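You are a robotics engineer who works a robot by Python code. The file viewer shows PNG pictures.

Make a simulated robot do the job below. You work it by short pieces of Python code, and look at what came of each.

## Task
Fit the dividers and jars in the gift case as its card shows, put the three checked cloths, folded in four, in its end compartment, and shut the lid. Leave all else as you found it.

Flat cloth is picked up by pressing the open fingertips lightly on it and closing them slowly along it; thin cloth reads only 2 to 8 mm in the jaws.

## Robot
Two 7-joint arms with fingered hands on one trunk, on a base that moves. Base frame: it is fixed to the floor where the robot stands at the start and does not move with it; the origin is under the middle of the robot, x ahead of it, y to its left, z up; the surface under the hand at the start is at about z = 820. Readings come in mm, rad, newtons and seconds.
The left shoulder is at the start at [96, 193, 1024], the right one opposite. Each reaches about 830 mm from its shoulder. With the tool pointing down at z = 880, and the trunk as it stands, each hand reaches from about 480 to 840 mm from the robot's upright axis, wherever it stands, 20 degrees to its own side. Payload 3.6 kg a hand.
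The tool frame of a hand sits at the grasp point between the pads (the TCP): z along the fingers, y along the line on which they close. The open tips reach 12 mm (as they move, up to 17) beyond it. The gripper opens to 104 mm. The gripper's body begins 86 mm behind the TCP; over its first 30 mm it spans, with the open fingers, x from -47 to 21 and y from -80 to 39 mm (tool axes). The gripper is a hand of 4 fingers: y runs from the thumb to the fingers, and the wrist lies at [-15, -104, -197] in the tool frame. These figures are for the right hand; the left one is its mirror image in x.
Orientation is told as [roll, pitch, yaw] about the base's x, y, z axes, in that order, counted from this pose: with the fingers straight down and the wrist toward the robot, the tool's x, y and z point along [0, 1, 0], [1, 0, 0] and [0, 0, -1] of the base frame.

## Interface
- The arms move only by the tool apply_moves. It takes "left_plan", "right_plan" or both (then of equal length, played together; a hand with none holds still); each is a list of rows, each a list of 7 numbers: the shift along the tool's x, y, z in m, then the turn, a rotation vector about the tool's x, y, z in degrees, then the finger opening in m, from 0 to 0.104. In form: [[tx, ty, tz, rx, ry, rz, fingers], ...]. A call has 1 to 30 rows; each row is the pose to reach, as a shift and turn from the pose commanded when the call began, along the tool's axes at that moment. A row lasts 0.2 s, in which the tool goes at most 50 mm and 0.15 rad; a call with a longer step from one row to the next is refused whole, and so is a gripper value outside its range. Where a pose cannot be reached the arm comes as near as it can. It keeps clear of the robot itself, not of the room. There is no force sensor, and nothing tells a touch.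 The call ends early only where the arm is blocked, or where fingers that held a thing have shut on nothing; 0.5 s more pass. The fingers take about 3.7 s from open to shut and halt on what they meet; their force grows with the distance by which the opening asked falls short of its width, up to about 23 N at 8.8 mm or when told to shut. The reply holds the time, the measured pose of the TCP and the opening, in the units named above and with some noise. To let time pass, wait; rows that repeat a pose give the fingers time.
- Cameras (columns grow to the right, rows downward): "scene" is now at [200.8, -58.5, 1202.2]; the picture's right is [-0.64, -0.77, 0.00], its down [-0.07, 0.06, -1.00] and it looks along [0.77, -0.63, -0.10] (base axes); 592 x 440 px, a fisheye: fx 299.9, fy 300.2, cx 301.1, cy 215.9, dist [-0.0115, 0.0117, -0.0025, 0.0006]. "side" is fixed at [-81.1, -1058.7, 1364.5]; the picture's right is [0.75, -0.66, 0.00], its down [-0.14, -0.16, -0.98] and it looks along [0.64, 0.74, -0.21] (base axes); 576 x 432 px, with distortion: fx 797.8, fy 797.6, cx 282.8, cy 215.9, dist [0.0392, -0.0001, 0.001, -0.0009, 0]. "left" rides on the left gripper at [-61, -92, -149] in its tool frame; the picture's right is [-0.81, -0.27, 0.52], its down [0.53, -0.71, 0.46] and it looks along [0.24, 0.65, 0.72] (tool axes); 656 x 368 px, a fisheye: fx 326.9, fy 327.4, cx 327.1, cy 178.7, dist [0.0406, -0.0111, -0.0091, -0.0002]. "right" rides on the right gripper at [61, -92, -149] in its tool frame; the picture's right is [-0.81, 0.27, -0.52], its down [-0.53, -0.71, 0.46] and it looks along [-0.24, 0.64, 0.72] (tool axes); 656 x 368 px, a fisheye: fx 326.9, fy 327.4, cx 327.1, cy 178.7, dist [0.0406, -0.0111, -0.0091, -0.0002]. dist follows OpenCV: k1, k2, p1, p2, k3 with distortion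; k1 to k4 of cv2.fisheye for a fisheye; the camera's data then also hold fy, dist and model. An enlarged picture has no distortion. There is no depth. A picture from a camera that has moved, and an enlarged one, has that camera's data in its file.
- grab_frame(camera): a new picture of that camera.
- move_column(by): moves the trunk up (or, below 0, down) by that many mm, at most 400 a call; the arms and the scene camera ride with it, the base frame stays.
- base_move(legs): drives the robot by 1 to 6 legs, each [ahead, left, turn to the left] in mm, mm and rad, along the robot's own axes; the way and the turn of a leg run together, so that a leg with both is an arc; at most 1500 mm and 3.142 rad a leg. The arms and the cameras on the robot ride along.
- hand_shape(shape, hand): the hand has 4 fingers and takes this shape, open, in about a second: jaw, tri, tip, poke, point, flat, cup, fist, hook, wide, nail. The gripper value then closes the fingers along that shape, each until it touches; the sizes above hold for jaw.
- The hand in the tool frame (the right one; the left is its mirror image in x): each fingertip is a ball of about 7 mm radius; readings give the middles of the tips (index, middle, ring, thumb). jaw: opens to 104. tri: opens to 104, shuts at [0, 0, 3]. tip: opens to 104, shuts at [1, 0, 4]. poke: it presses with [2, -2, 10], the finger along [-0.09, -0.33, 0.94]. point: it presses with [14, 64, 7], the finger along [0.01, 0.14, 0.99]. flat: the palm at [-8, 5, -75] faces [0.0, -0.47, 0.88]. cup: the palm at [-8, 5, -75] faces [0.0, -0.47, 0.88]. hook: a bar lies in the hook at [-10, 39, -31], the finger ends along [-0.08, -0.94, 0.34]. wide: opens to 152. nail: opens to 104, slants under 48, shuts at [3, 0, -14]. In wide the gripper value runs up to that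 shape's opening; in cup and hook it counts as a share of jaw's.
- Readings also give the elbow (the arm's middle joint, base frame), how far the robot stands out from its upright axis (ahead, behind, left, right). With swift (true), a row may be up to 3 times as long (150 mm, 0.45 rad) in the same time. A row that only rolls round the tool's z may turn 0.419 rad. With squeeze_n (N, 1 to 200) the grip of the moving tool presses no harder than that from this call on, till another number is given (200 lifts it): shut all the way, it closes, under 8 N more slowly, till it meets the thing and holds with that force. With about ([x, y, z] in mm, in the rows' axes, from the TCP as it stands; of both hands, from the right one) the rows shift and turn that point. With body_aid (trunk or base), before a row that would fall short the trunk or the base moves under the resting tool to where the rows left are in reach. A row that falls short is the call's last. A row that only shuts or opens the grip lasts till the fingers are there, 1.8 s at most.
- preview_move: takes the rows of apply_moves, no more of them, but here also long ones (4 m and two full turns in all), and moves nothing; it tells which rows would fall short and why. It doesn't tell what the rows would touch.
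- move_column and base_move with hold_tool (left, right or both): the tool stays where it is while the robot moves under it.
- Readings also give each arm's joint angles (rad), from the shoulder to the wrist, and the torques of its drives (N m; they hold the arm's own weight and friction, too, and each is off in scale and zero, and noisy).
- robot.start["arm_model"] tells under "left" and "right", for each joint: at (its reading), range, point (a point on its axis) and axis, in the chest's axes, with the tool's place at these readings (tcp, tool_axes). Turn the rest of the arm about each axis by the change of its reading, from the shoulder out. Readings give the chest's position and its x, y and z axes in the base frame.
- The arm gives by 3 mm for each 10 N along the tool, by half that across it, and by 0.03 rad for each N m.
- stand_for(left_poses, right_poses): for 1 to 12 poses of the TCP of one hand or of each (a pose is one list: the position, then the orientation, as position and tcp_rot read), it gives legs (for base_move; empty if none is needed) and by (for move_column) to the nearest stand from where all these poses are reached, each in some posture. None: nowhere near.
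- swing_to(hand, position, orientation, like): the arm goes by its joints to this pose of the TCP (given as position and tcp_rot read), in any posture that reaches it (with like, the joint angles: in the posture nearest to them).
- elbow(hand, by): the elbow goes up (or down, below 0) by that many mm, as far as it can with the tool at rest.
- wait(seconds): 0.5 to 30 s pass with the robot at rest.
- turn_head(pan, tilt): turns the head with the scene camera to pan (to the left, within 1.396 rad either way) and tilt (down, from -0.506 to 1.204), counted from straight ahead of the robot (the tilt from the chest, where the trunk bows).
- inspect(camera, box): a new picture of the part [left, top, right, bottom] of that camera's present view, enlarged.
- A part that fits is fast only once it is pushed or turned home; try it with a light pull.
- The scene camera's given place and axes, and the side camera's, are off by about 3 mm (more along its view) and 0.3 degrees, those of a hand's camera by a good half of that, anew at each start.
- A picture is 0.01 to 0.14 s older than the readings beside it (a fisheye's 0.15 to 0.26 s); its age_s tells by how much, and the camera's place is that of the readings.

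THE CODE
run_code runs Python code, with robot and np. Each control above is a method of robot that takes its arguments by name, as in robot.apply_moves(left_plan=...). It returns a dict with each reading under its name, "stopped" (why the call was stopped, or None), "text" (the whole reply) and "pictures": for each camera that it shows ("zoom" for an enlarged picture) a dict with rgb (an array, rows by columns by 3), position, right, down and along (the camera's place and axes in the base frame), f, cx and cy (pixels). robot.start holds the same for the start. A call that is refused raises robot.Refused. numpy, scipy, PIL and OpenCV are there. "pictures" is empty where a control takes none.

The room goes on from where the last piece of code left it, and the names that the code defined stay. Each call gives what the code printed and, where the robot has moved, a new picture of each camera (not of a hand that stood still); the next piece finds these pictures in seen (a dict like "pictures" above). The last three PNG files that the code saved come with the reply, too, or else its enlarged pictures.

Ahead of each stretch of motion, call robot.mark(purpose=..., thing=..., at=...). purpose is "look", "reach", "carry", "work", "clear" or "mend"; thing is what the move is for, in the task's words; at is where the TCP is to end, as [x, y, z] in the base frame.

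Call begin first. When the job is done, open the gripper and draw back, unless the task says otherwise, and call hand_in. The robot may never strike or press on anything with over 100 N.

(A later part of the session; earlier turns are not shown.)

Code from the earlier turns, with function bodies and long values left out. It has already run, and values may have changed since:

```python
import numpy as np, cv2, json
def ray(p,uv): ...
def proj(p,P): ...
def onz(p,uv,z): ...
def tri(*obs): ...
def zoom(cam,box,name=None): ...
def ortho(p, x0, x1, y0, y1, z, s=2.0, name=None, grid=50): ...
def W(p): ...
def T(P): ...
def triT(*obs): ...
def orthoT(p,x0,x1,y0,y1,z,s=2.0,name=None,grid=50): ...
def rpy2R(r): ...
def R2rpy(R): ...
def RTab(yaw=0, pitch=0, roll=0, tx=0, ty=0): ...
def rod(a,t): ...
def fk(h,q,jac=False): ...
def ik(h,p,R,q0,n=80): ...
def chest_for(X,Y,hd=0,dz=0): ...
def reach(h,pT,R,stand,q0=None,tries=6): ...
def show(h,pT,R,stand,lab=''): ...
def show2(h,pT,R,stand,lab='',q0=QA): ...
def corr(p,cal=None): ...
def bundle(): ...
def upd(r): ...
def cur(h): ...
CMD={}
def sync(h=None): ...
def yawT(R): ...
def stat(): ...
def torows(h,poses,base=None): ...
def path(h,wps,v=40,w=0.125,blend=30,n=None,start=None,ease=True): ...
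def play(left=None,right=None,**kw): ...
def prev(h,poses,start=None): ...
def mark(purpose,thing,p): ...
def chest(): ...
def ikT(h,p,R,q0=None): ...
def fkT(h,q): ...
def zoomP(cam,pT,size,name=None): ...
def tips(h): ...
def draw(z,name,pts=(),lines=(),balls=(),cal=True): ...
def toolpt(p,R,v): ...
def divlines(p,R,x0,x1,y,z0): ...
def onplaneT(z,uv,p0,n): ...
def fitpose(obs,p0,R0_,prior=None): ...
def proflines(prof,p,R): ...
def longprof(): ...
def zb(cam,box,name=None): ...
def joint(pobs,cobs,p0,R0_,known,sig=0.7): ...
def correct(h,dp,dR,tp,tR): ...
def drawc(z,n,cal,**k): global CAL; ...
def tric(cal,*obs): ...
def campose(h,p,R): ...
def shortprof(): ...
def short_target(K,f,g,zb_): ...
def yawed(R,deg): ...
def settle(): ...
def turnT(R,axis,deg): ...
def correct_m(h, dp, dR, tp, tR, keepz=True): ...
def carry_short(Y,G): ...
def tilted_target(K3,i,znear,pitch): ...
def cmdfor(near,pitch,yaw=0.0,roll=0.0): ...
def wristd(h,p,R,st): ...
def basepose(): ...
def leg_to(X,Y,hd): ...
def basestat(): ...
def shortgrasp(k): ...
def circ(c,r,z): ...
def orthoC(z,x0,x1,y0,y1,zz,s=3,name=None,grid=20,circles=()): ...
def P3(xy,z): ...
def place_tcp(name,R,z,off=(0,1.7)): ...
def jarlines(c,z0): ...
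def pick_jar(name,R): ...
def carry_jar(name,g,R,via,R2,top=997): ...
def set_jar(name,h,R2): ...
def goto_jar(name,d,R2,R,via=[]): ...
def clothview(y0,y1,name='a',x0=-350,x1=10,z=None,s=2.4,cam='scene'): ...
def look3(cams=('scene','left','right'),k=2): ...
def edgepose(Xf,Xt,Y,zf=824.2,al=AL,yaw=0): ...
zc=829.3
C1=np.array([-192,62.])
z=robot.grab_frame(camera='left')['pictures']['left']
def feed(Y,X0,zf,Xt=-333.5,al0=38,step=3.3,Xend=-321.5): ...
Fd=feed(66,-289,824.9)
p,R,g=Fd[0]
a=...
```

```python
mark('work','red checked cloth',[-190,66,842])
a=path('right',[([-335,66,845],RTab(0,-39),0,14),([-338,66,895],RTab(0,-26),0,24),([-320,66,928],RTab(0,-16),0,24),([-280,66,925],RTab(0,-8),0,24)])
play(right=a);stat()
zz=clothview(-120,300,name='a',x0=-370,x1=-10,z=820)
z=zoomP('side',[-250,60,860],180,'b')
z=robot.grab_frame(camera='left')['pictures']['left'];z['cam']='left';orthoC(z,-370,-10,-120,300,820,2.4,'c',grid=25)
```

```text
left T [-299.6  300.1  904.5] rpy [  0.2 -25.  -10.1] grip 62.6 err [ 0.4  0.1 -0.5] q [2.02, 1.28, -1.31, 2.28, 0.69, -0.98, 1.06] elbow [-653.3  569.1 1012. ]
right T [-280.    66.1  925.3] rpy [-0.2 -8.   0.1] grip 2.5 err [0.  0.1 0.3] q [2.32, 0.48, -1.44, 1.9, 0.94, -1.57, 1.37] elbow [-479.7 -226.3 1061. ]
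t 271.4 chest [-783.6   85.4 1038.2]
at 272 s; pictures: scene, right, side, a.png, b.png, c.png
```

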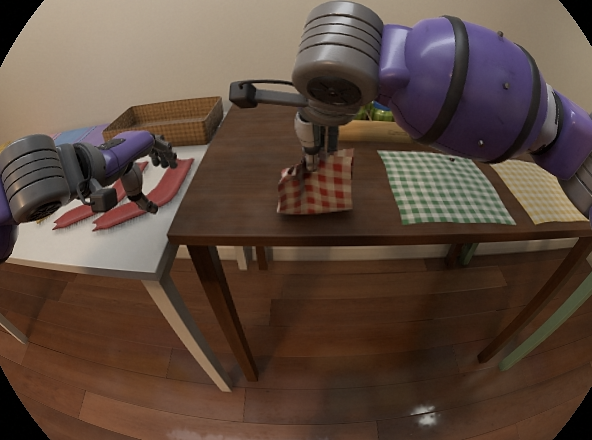

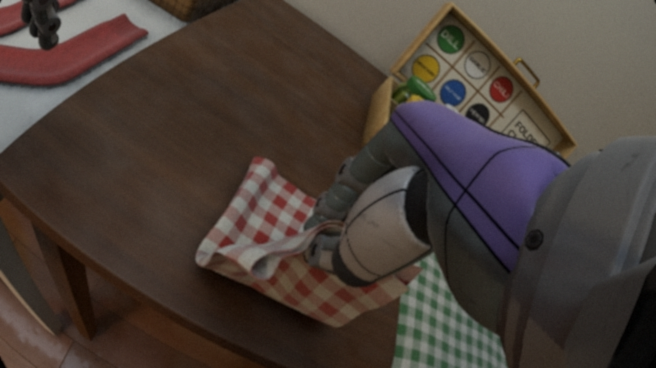

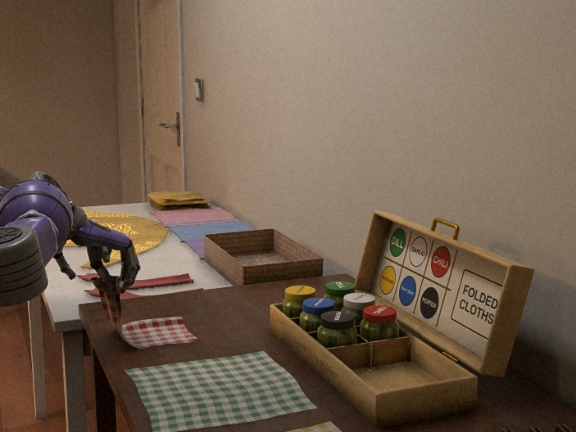

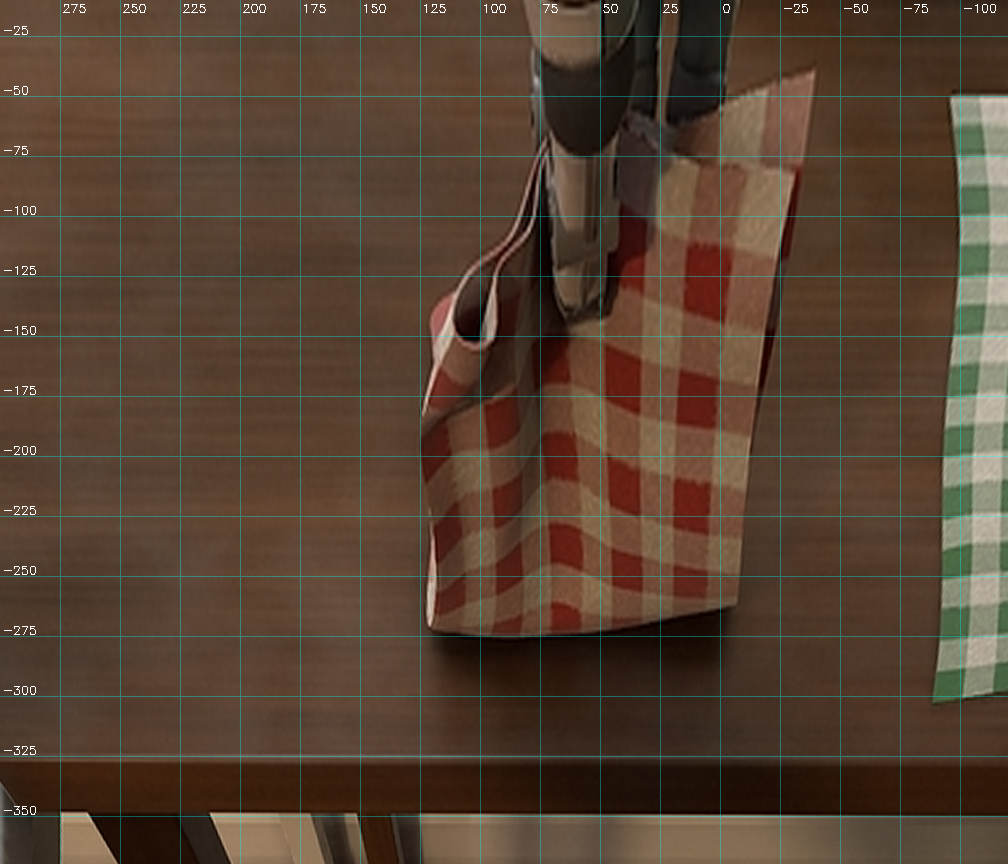

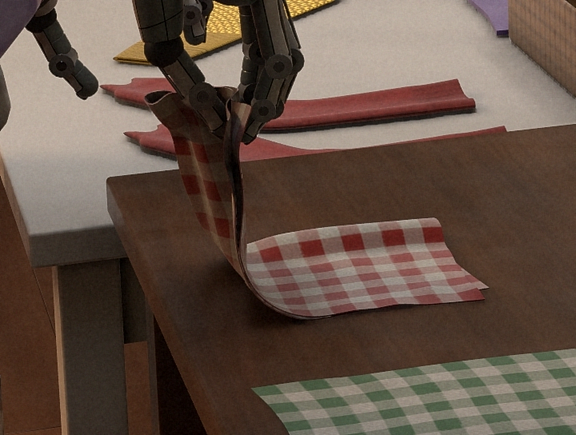

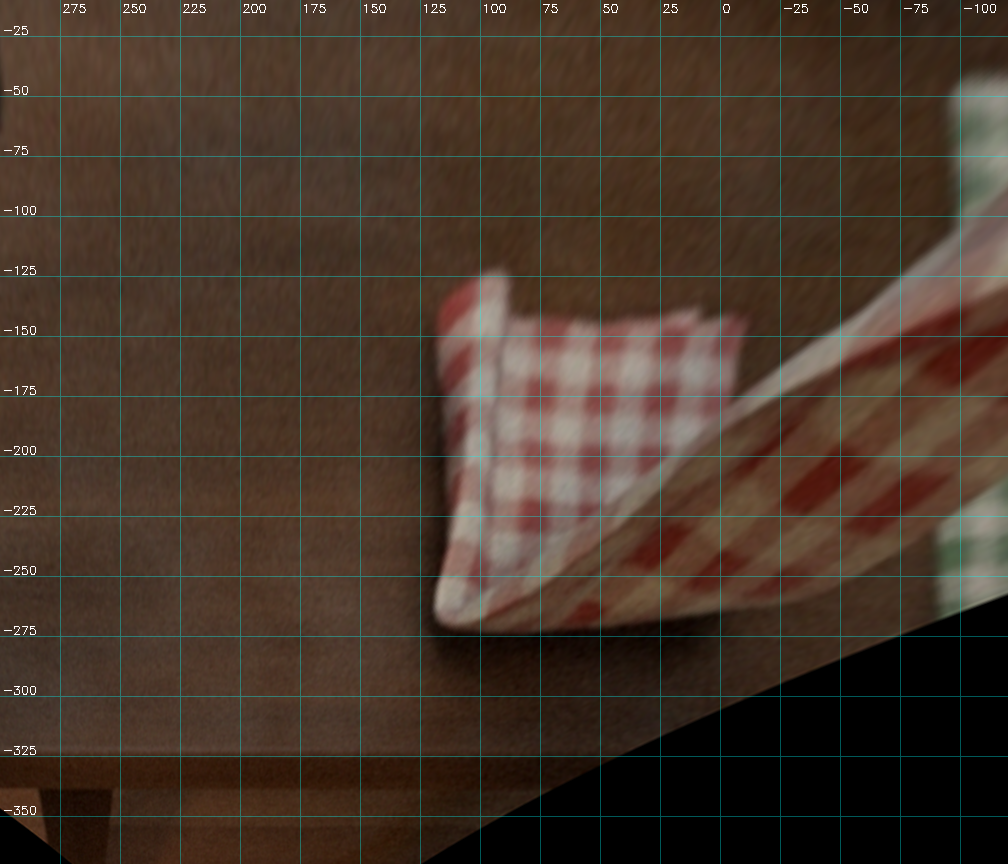

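```python
Fp=np.array([-178,57.]);R=RTab(-2,3)
a=path('right',[([-238,62,906],RTab(-1,-3),0,22),([-198,58,870],R,0,22),(P3(Fp,843),R,0,12)])
play(right=a)
z=zoomP('side',[-220,60,840],140,'c')
mark('clear','red checked cloth',P3(Fp+[5,0],895))
a=[(P3(Fp,843),R,22),(P3(Fp+[4,0],844),R,36),(P3(Fp+[8,0],847),R,50)]
a+=path('right',[(P3(Fp+[14,0],864),R,70,9),(P3(Fp+[-10,0],895),RTab(-2,-8),80,18)],start=a[-1])
play(right=a);settle();stat()
zz=clothview(-120,300,name='a',x0=-370,x1=-10,z=822)
z=zoomP('side',[-220,60,840],120,'b')
```

```text
left T [-299.6  300.3  904.4] rpy [  0.2 -25.  -10.1] grip 62.6 err [ 0.4  0.3 -0.6] q [2.02, 1.28, -1.31, 2.29, 0.7, -0.99, 1.06] elbow [-653.3  569.1 1010. ]
right T [-188.2   57.1  895.1] rpy [ 0.1 -7.9 -2. ] grip 80.0 err [-0.2  0.1  0.1] q [2.27, 0.39, -1.48, 1.52, 0.9, -1.37, 1.2] elbow [-467.7 -199.8 1043. ]
t 277.6 chest [-782.9   85.4 1035.8]
at 278 s; pictures: scene, right, side, c.png, a.png, b.png
```

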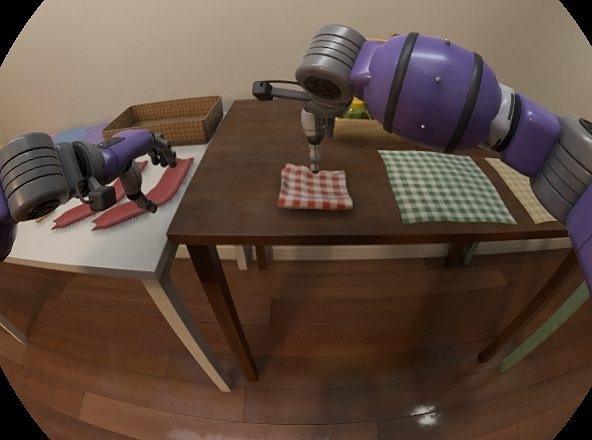

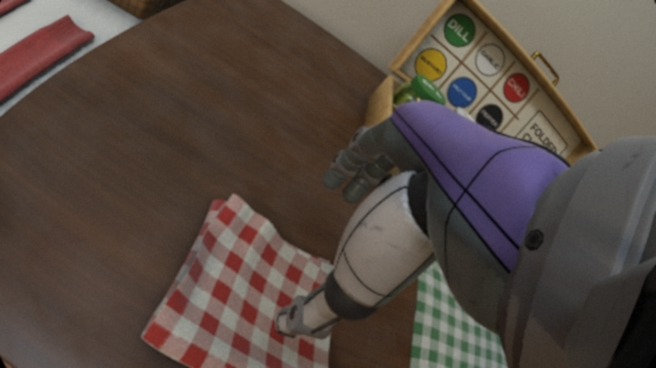

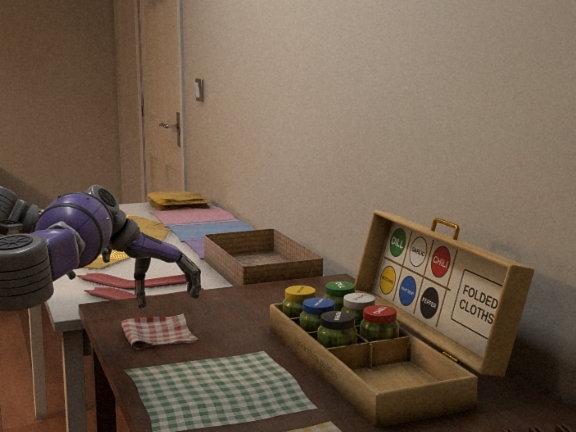

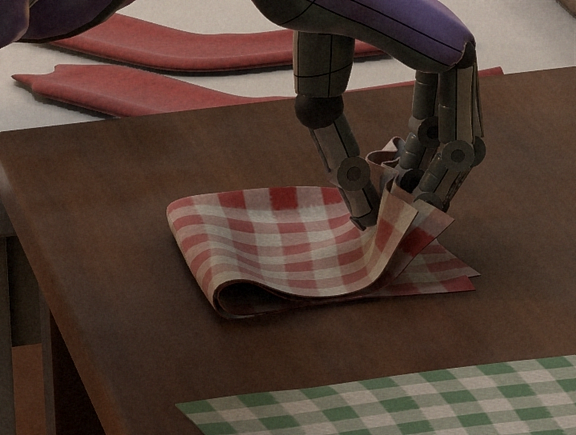

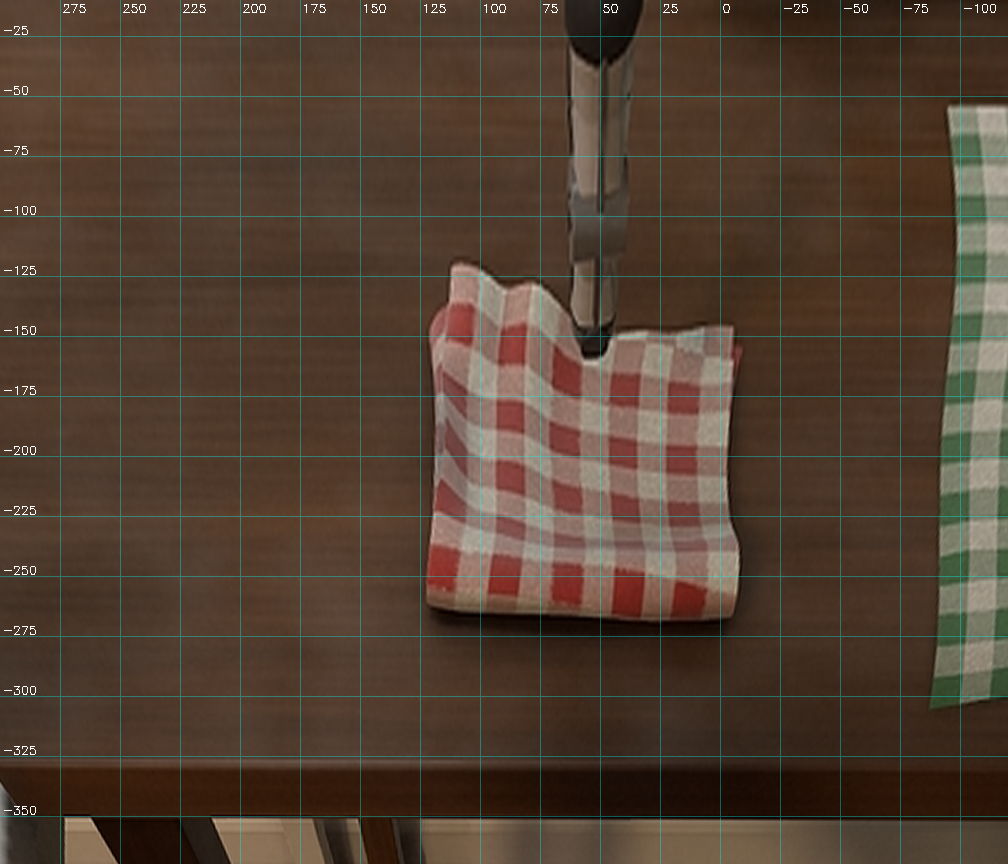

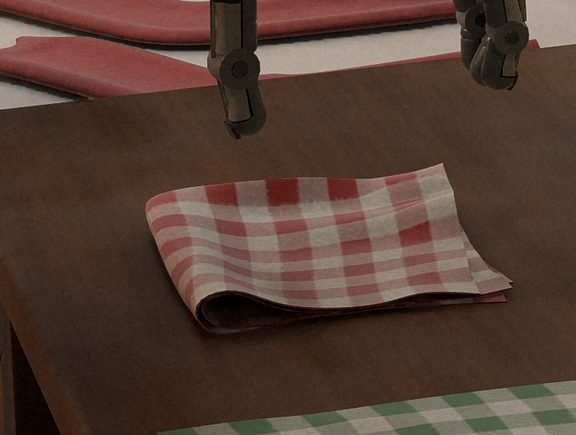

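```python
Fd=feed(57,-236,827.2,al0=28,step=4.4,Xend=-321.)
print(len(Fd),[round(a[2]) for a in Fd])
p,R,g=Fd[0]
mark('reach','red checked cloth',p)
a=path('right',[([p[0]-3,57,880],R,g,30),(p+[-1,0,22],R,g,20),(p+[0,0,5],R,g,9)],w=0.13)
play(right=a);stat();print(np.round(tips('right'),1).tolist())
zoomP('side',[-270,60,820],130,'c')
mark('work','red checked cloth',Fd[-1][0])
play(right=Fd[:-7]);stat();print(np.round(tips('right'),1).tolist())
zoomP('left',[-310,57,822],120,'a');zoomP('side',[-290,60,820],130,'b')
```

```text
24 [98, 98, 94, 90, 86, 81, 77, 73, 68, 64, 60, 55, 50, 46, 41, 36, 31, 26, 20, 15, 9, 3, 0, 0]
left T [-299.6  300.3  904.4] rpy [  0.2 -25.  -10.1] grip 62.6 err [ 0.4  0.3 -0.6] q [2.03, 1.28, -1.31, 2.29, 0.7, -0.99, 1.06] elbow [-653.3  569.1 1010. ]
right T [-287.    56.9  811.6] rpy [  0.1 -27.9  -0.1] grip 97.0 err [-0.3 -0.1 -0.3] q [2.09, 0.54, -1.74, 2.13, 0.22, -1.55, 1.72] elbow [-486.4 -243.4  984. ]
t 279.8 chest [-782.8   85.4 1035.3]
[[-236.8, 62.4, 833.8], [-235.3, 45.8, 834.8], [-236.5, 28.7, 838.5], [-336.1, 56.6, 783.5]]
left T [-299.6  300.3  904.4] rpy [  0.2 -25.  -10. ] grip 62.6 err [ 0.4  0.3 -0.6] q [2.03, 1.28, -1.31, 2.29, 0.7, -0.99, 1.06] elbow [-653.3  569.1 1010. ]
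right T [-318.    57.1  815.9] rpy [  0.3 -40.3  -0.1] grip 31.9 err [0.  0.1 0.5] q [2.03, 0.52, -1.87, 2.26, -0.11, -1.74, 1.81] elbow [-488.4 -237.8  963. ]
t 283.7 chest [-782.9   85.4 1035.5]
[[-297.1, 63.6, 828.6], [-296.1, 46.1, 829.3], [-300.8, 28.8, 829.8], [-332.9, 57.0, 799.2]]
at 284 s; pictures: scene, right, side, c.png, a.png, b.png
```

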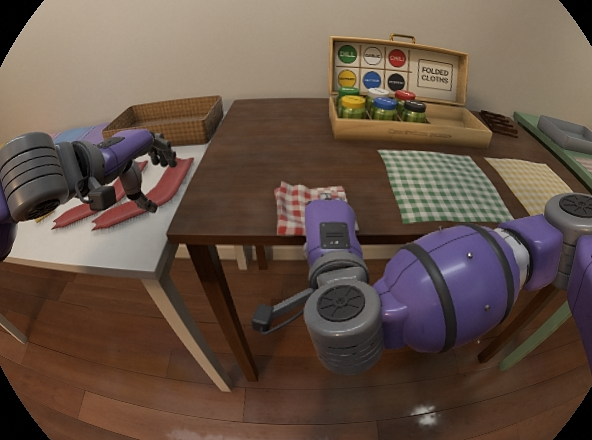

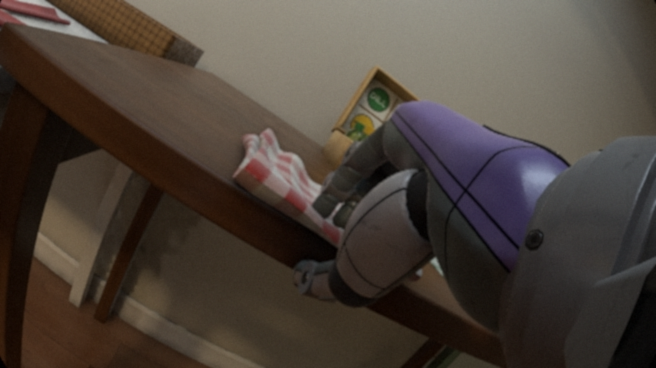

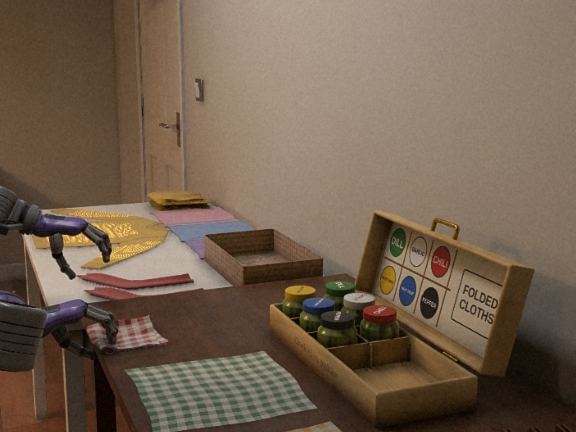

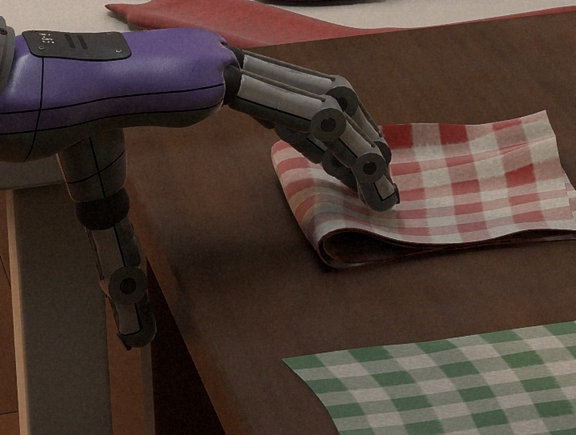

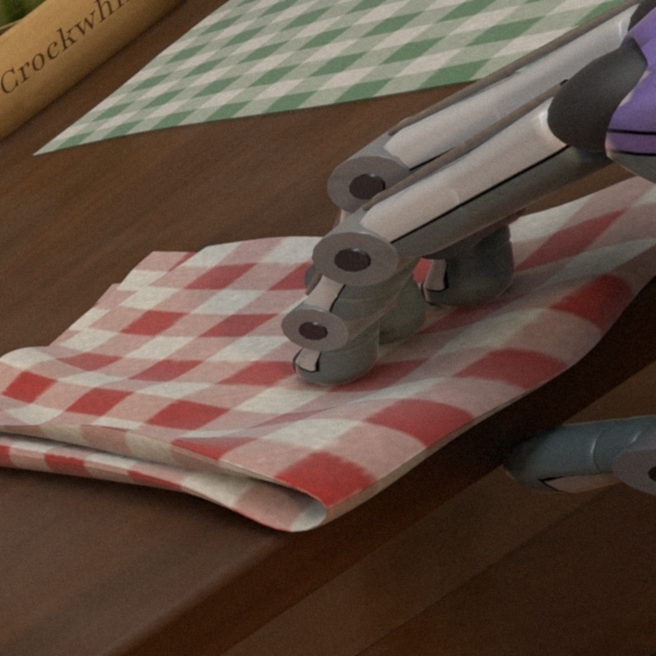

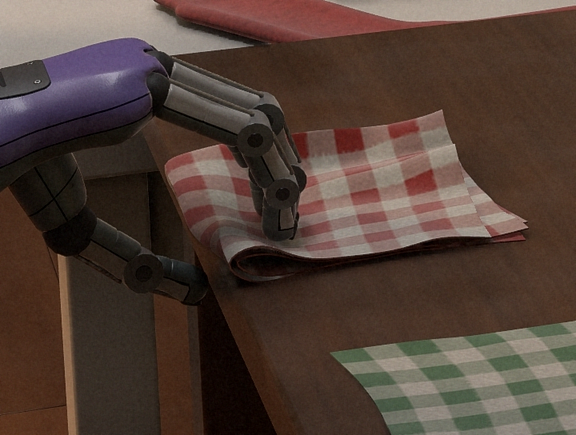

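```python
play(right=Fd[-7:]);stat();print(np.round(tips('right'),1).tolist())
zoomP('side',[-300,60,820],130,'c')
mark('carry','red checked cloth',[50,-342,870])
a=path('right',[([-331,57,845],RTab(0,-42),0,12),([-300,57,950],RTab(0,-38),0,28)])
play(right=a);settle();stat()
zoomP('left',[-270,57,925],220,'a');zoomP('side',[-280,60,920],150,'b')
```

```text
left T [-299.8  300.3  904.5] rpy [  0.2 -25.  -10. ] grip 62.6 err [ 0.2  0.3 -0.5] q [2.03, 1.28, -1.31, 2.29, 0.7, -0.99, 1.06] elbow [-653.3  569.1 1010. ]
right T [-329.2   57.3  828.6] rpy [  0.2 -42.2  -0. ] grip 0.0 err [0.  0.3 2.2] q [2.04, 0.52, -1.87, 2.31, -0.13, -1.81, 1.81] elbow [-486.8 -236.2  966. ]
t 285.9 chest [-783.1   85.5 1035.5]
[[-321.4, 64.7, 828.9], [-321.0, 47.0, 828.7], [-328.3, 29.4, 828.4], [-334.5, 57.4, 817.7]]
left T [-299.6  300.3  904.4] rpy [  0.2 -25.  -10. ] grip 62.6 err [ 0.4  0.3 -0.6] q [2.03, 1.28, -1.3, 2.29, 0.71, -0.99, 1.06] elbow [-652.4  569.4 1009. ]
right T [-299.7   57.3  949. ] rpy [  0.1 -37.9  -0. ] grip 0.0 err [ 0.3  0.3 -1. ] q [2.27, 0.56, -1.56, 2.29, 0.33, -1.72, 1.61] elbow [-486.3 -246.6 1038. ]
t 289.1 chest [-782.5   85.4 1034. ]
at 289 s; pictures: scene, right, side, c.png, a.png, b.png
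```

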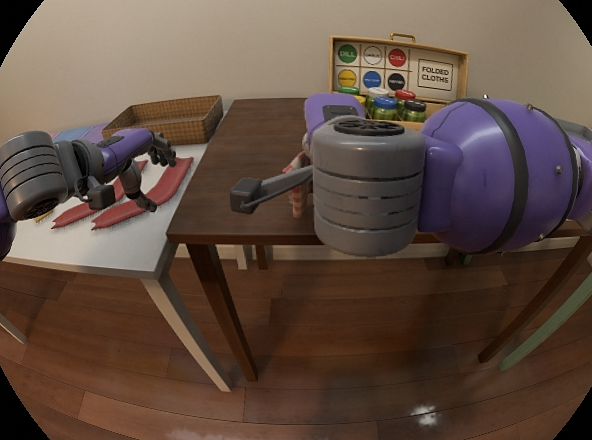

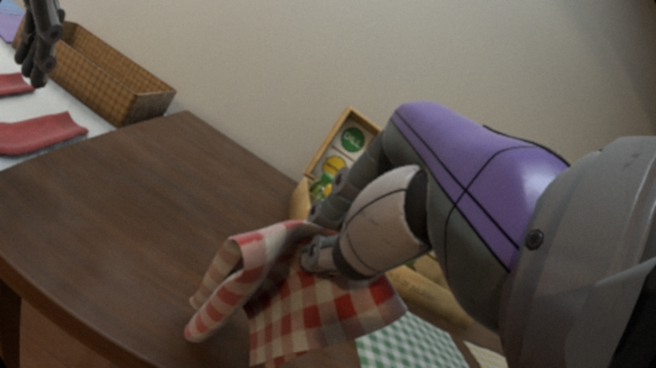

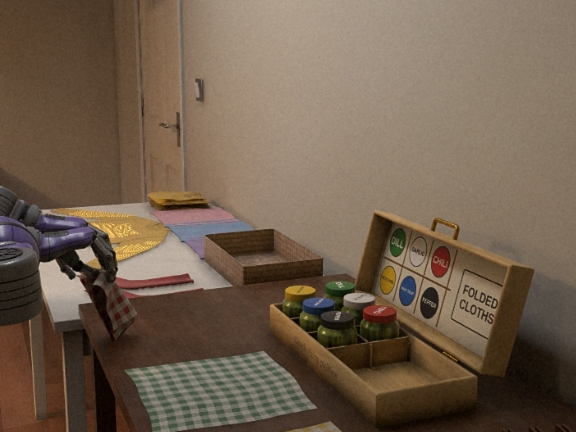

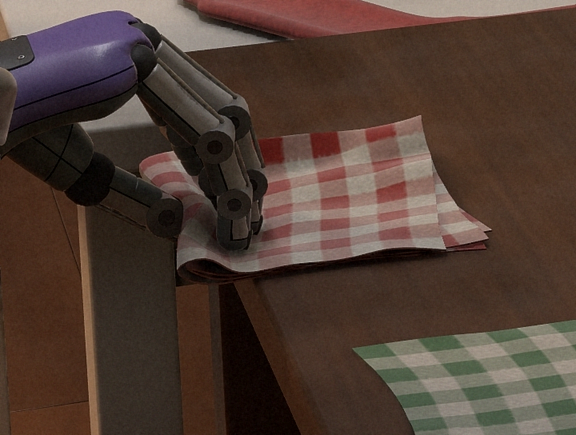

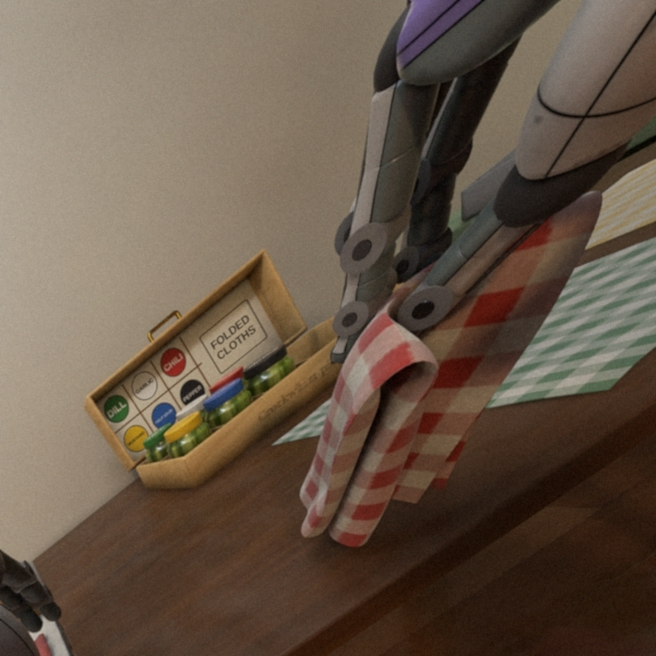

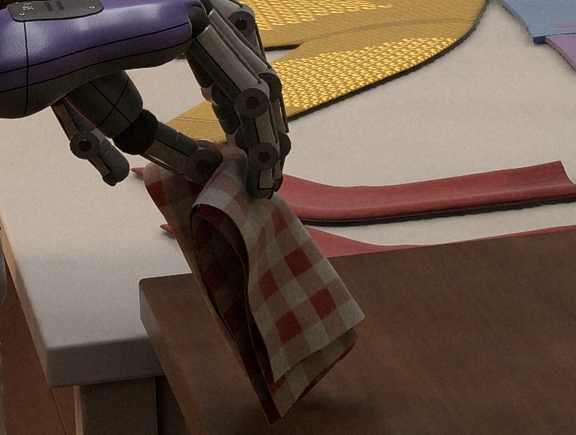

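```python
st=(-730,-213,0)
for p,al in(([95,-342,985],38),([95,-342,925],38),([60,-342,862],15)): show2('right',p,RTab(0,-al),st)
upd(robot.base_move(legs=[leg_to(*st)]));sync();basestat()
CMD['right']=(CMD['right'][0],CMD['right'][1],0);CMD['left']=(CMD['left'][0],CMD['left'][1],64)
a=path('right',[([-90,-285,985],RTab(0,-38),0,35),([30,-340,988],RTab(0,-38),0,35),([72,-342,975],RTab(0,-38),0,25)])
play(right=a);settle();stat()
zs=zoomP('side',[90,-342,910],170,'a');zl=zoomP('left',[90,-342,910],150,'b');zr=zoomP('right',[100,-342,900],300,'c')
```

```text
right [95, -342, 985] err 0.1 q [2.28, 0.48, -1.51, 1.19, 0.51, -0.8, 1.14] elbow [-344.2 -522.5 1045. ]
         right [95, -342, 925] err 0.0 q [2.16, 0.48, -1.51, 1.2, 0.35, -0.76, 1.26] elbow [-344.6 -524.7 1011.8]
         right [60, -342, 862] err 0.2 q [2.22, 0.43, -1.58, 1.08, 0.92, -0.89, 0.9] elbow [-338.4 -509.1 1025.7]
base T [-728.1 -220.8] hd -0.2
left T [-164.    -9.5  904.4] rpy [  0.2 -25.  -10.4] grip 62.6 err [ 0.2 -0.6  0. ] q [2.03, 1.28, -1.3, 2.29, 0.71, -0.99, 1.06] elbow [-516.1  262.1 1009. ]
right T [  72.  -342.3  975.1] rpy [  0.1 -37.9  -0.3] grip 0.0 err [-0.  -0.3  0.1] q [2.27, 0.52, -1.52, 1.34, 0.45, -0.89, 1.23] elbow [-348.7 -545.9 1041. ]
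t 295.5 chest [-648.3 -221.7 1034.8]
at 296 s; pictures: scene, right, left, side, a.png, b.png, c.png
```

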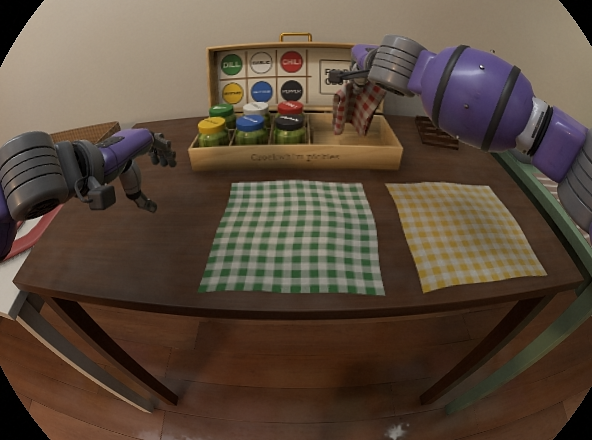

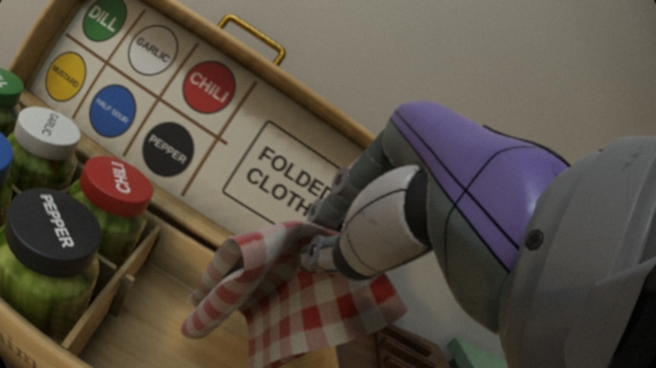

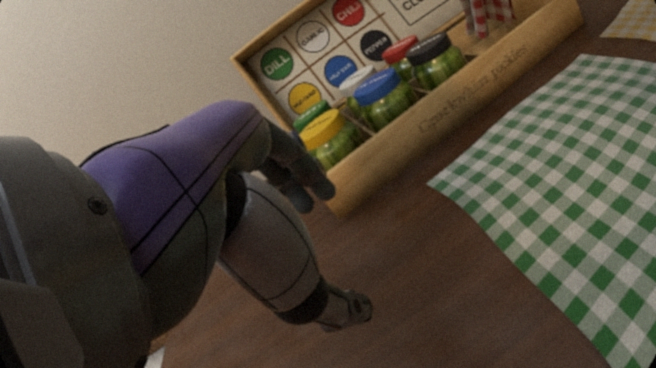

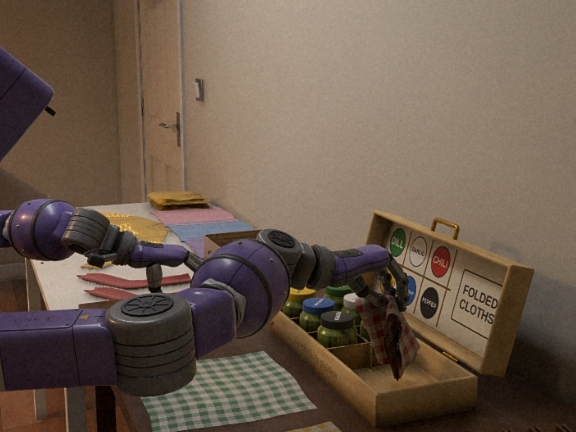

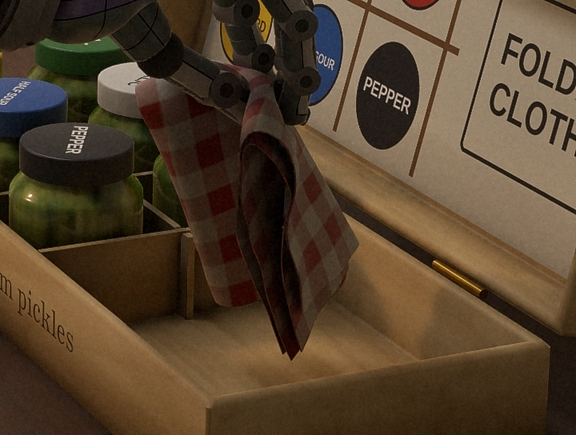

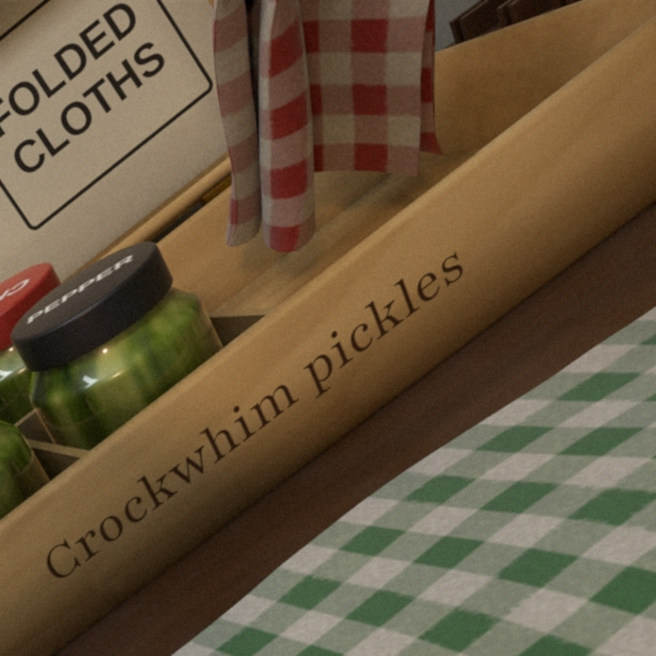

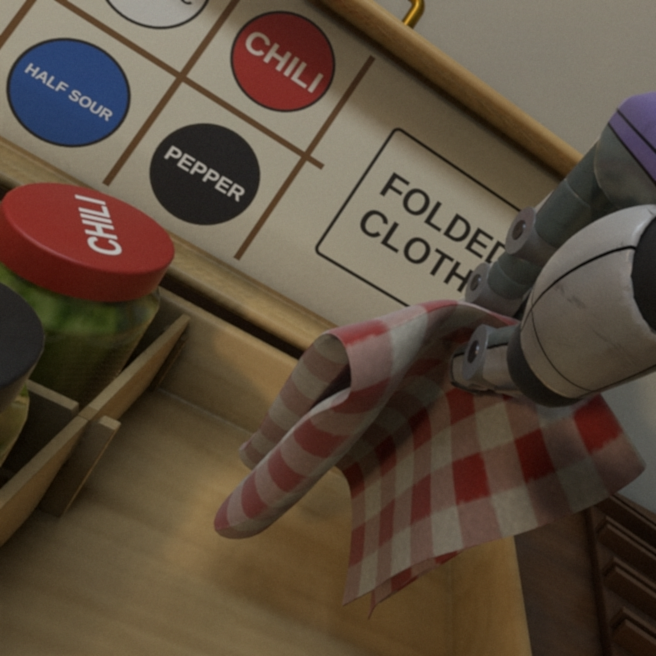

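```python
a=path('right',[([104,-341,955],RTab(0,-42),0,25),([108,-341,924],RTab(0,-42),0,18),([90,-341,888],RTab(0,-36),0,16),([62,-341,860],RTab(0,-24),0,14)])
play(right=a);settle();stat()
zs=zoomP('side',[80,-342,870],170,'a');zs=zoomP('scene',[80,-342,870],130,'b');zr=zoomP('right',[100,-332,850],300,'c')
```

```text
left T [-164.    -9.5  904.3] rpy [  0.2 -24.9 -10.4] grip 62.6 err [ 0.2 -0.6 -0.1] q [2.03, 1.29, -1.3, 2.29, 0.71, -0.99, 1.05] elbow [-516.1  262.1 1008. ]
right T [  62.2 -341.9  860. ] rpy [  0.2 -24.2  -0.1] grip 0.0 err [ 0.2 -0.9  0. ] q [2.17, 0.48, -1.57, 1.24, 0.62, -0.86, 1.14] elbow [-343.5 -533.5 1008. ]
t 299.1 chest [-647.9 -221.7 1033.5]
at 299 s; pictures: scene, right, side, a.png, b.png, c.png
```

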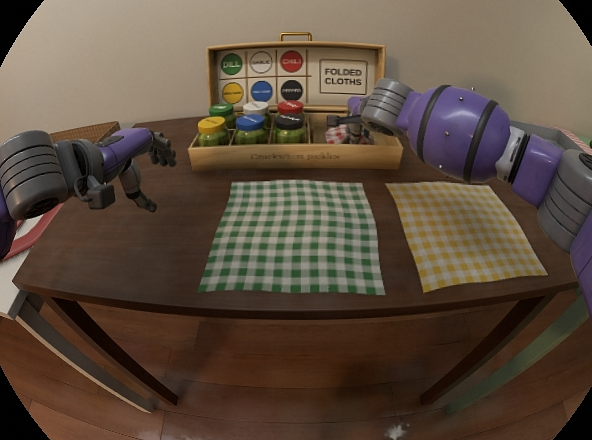

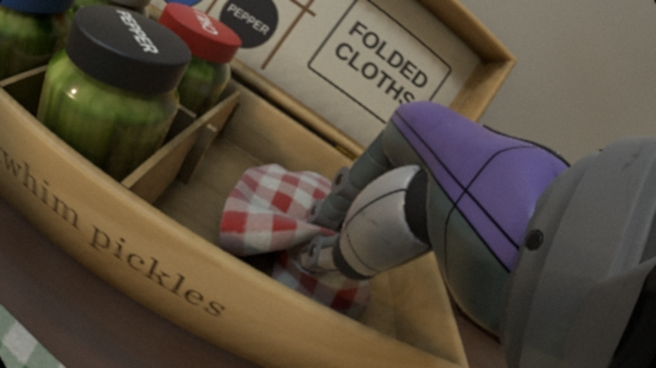

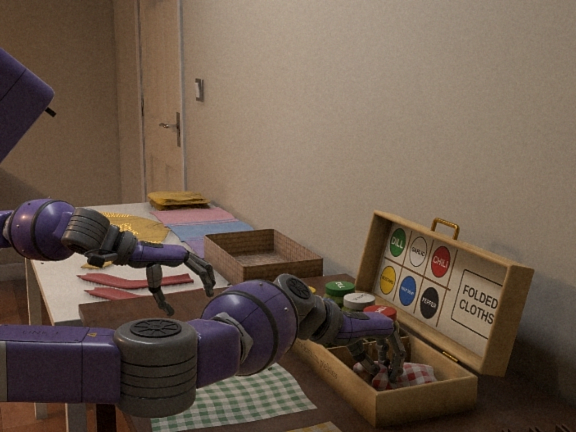

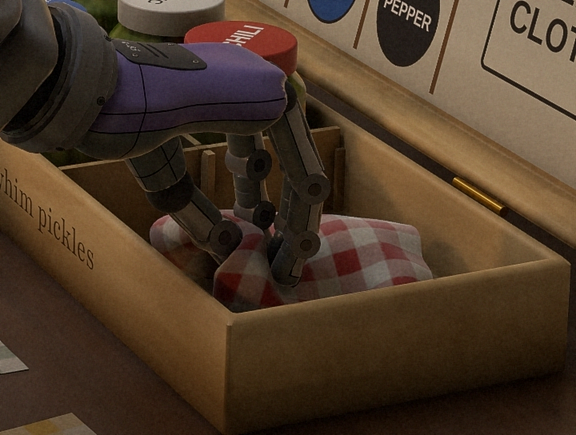

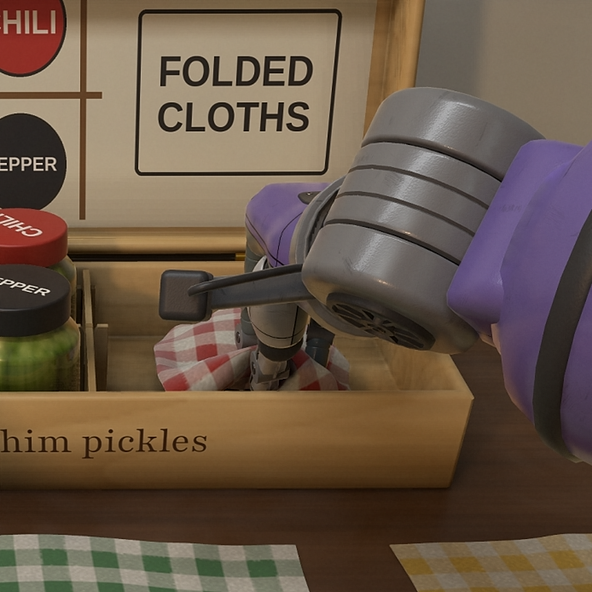

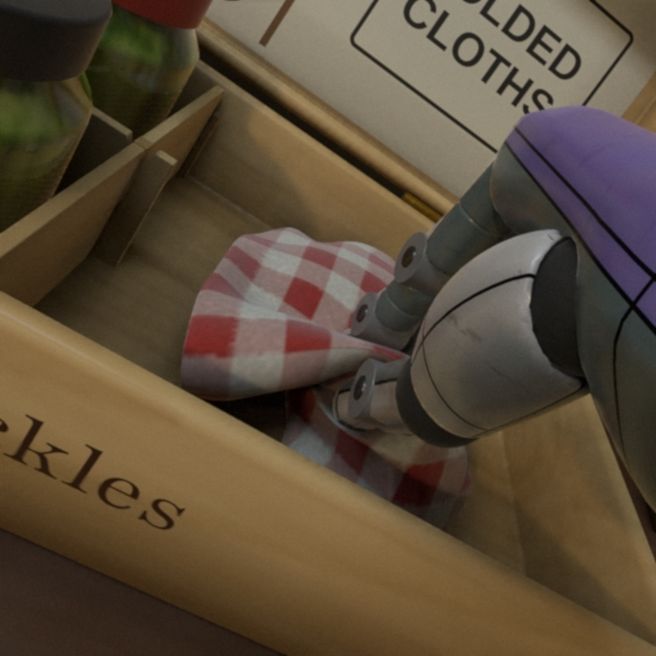

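```python
mark('mend','red checked cloth',[116,-342,858])
a=path('right',[([72,-342,900],RTab(0,-22),0,20),([60,-342,985],RTab(0,-12),0,32),([-40,-342,990],RTab(0,-4),0,40),([-110,-342,960],RTab(0,0),0,35)])
play(right=a)
upd(robot.base_move(legs=[leg_to(-660,-220,0)]));sync();basestat()
CMD['right']=(CMD['right'][0],CMD['right'][1],0);CMD['left']=(CMD['left'][0],CMD['left'][1],64)
settle();stat()
show2('right',[116,-342,858],RTab(0,0),(-660,-220,0));print(wristd('right',[116,-342,900],RTab(0,0),(-660,-220,0)))
zs=zoomP('side',[-30,-342,910],170,'a');zs=zoomP('scene',[-30,-342,910],130,'b');zr=zoomP('right',[-30,-332,910],300,'c')
```

```text
base T [-661.  -219.3] hd 0.0
left T [-98.3  -4.8 904.3] rpy [  0.2 -24.9 -10.1] grip 62.6 err [-0.1 -0.   0.3] q [2.03, 1.28, -1.3, 2.29, 0.71, -0.99, 1.06] elbow [-451.4  264.7 1009. ]
right T [ -42.9 -337.8  960.2] rpy [-0.1 -0.2  0.4] grip 0.0 err [-0.2 -0.1  0.4] q [2.46, 0.67, -1.49, 1.69, 1.24, -1.44, 1.02] elbow [-311.4 -582.7 1090. ]
t 303.6 chest [-581.4 -219.2 1034. ]
         right [116, -342, 858] err 0.0 q [2.26, 0.27, -1.55, 0.76, 1.25, -1.06, 0.57] elbow [-255.9 -466.6 1038.9]
583.469648567944
at 304 s; pictures: scene, right, left, side, a.png, b.png, c.png
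```

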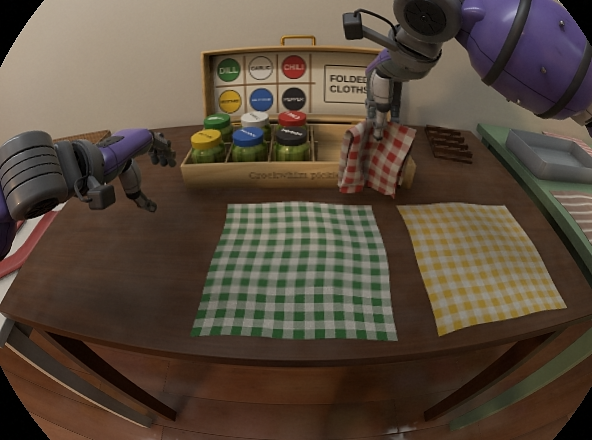

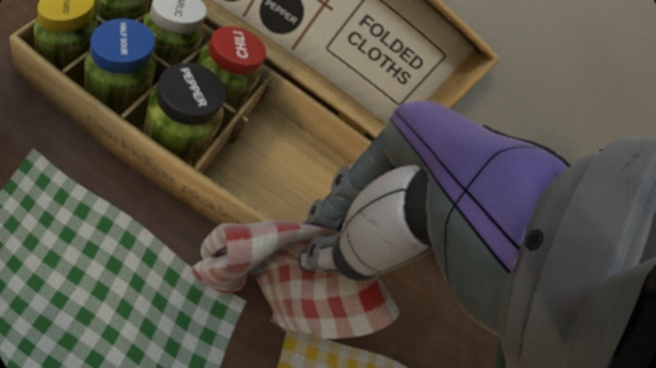

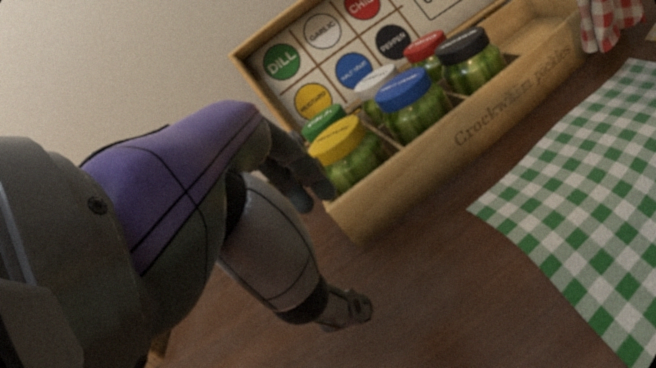

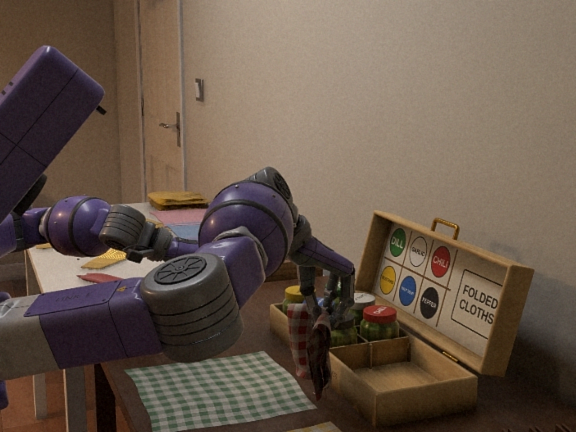

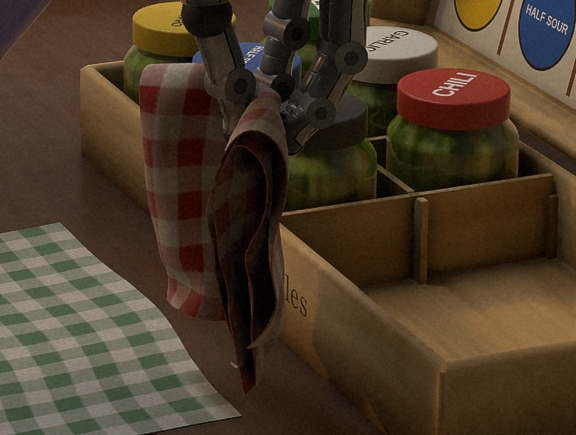

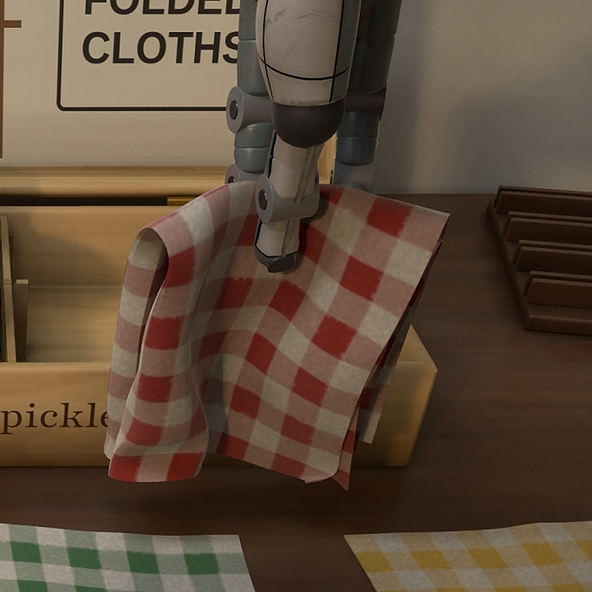

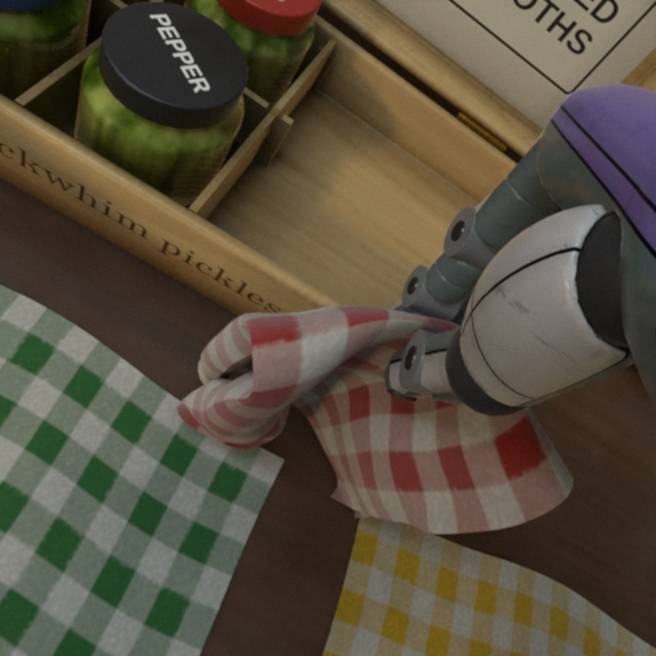

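```python
mark('carry','red checked cloth',[116,-342,858])
R=RTab(0,-2)
a=path('right',[([-22,-341,925],R,0,18),([15,-342,901],R,0,16),([92,-342,894],R,0,16),([116,-342,878],R,0,14),([116,-342,857],R,0,12)])
play(right=a);settle();stat()
zs=zoomP('side',[80,-342,870],170,'a');zs=zoomP('scene',[80,-342,860],130,'b');zr=zoomP('right',[80,-332,840],300,'c')
```

```text
left T [-98.3  -4.8 904.3] rpy [  0.2 -25.  -10.1] grip 62.6 err [-0.1 -0.   0.3] q [2.03, 1.28, -1.3, 2.29, 0.71, -0.99, 1.06] elbow [-451.4  264.7 1009. ]
right T [ 115.  -342.1  857.9] rpy [ 0.2 -2.1 -0.3] grip 0.0 err [-1.  -0.1  0.9] q [2.23, 0.3, -1.49, 0.84, 1.16, -1.06, 0.62] elbow [-258.9 -478.5 1031. ]
t 309.3 chest [-581.4 -219.3 1034. ]
at 309 s; pictures: scene, right, side, a.png, b.png, c.png
```

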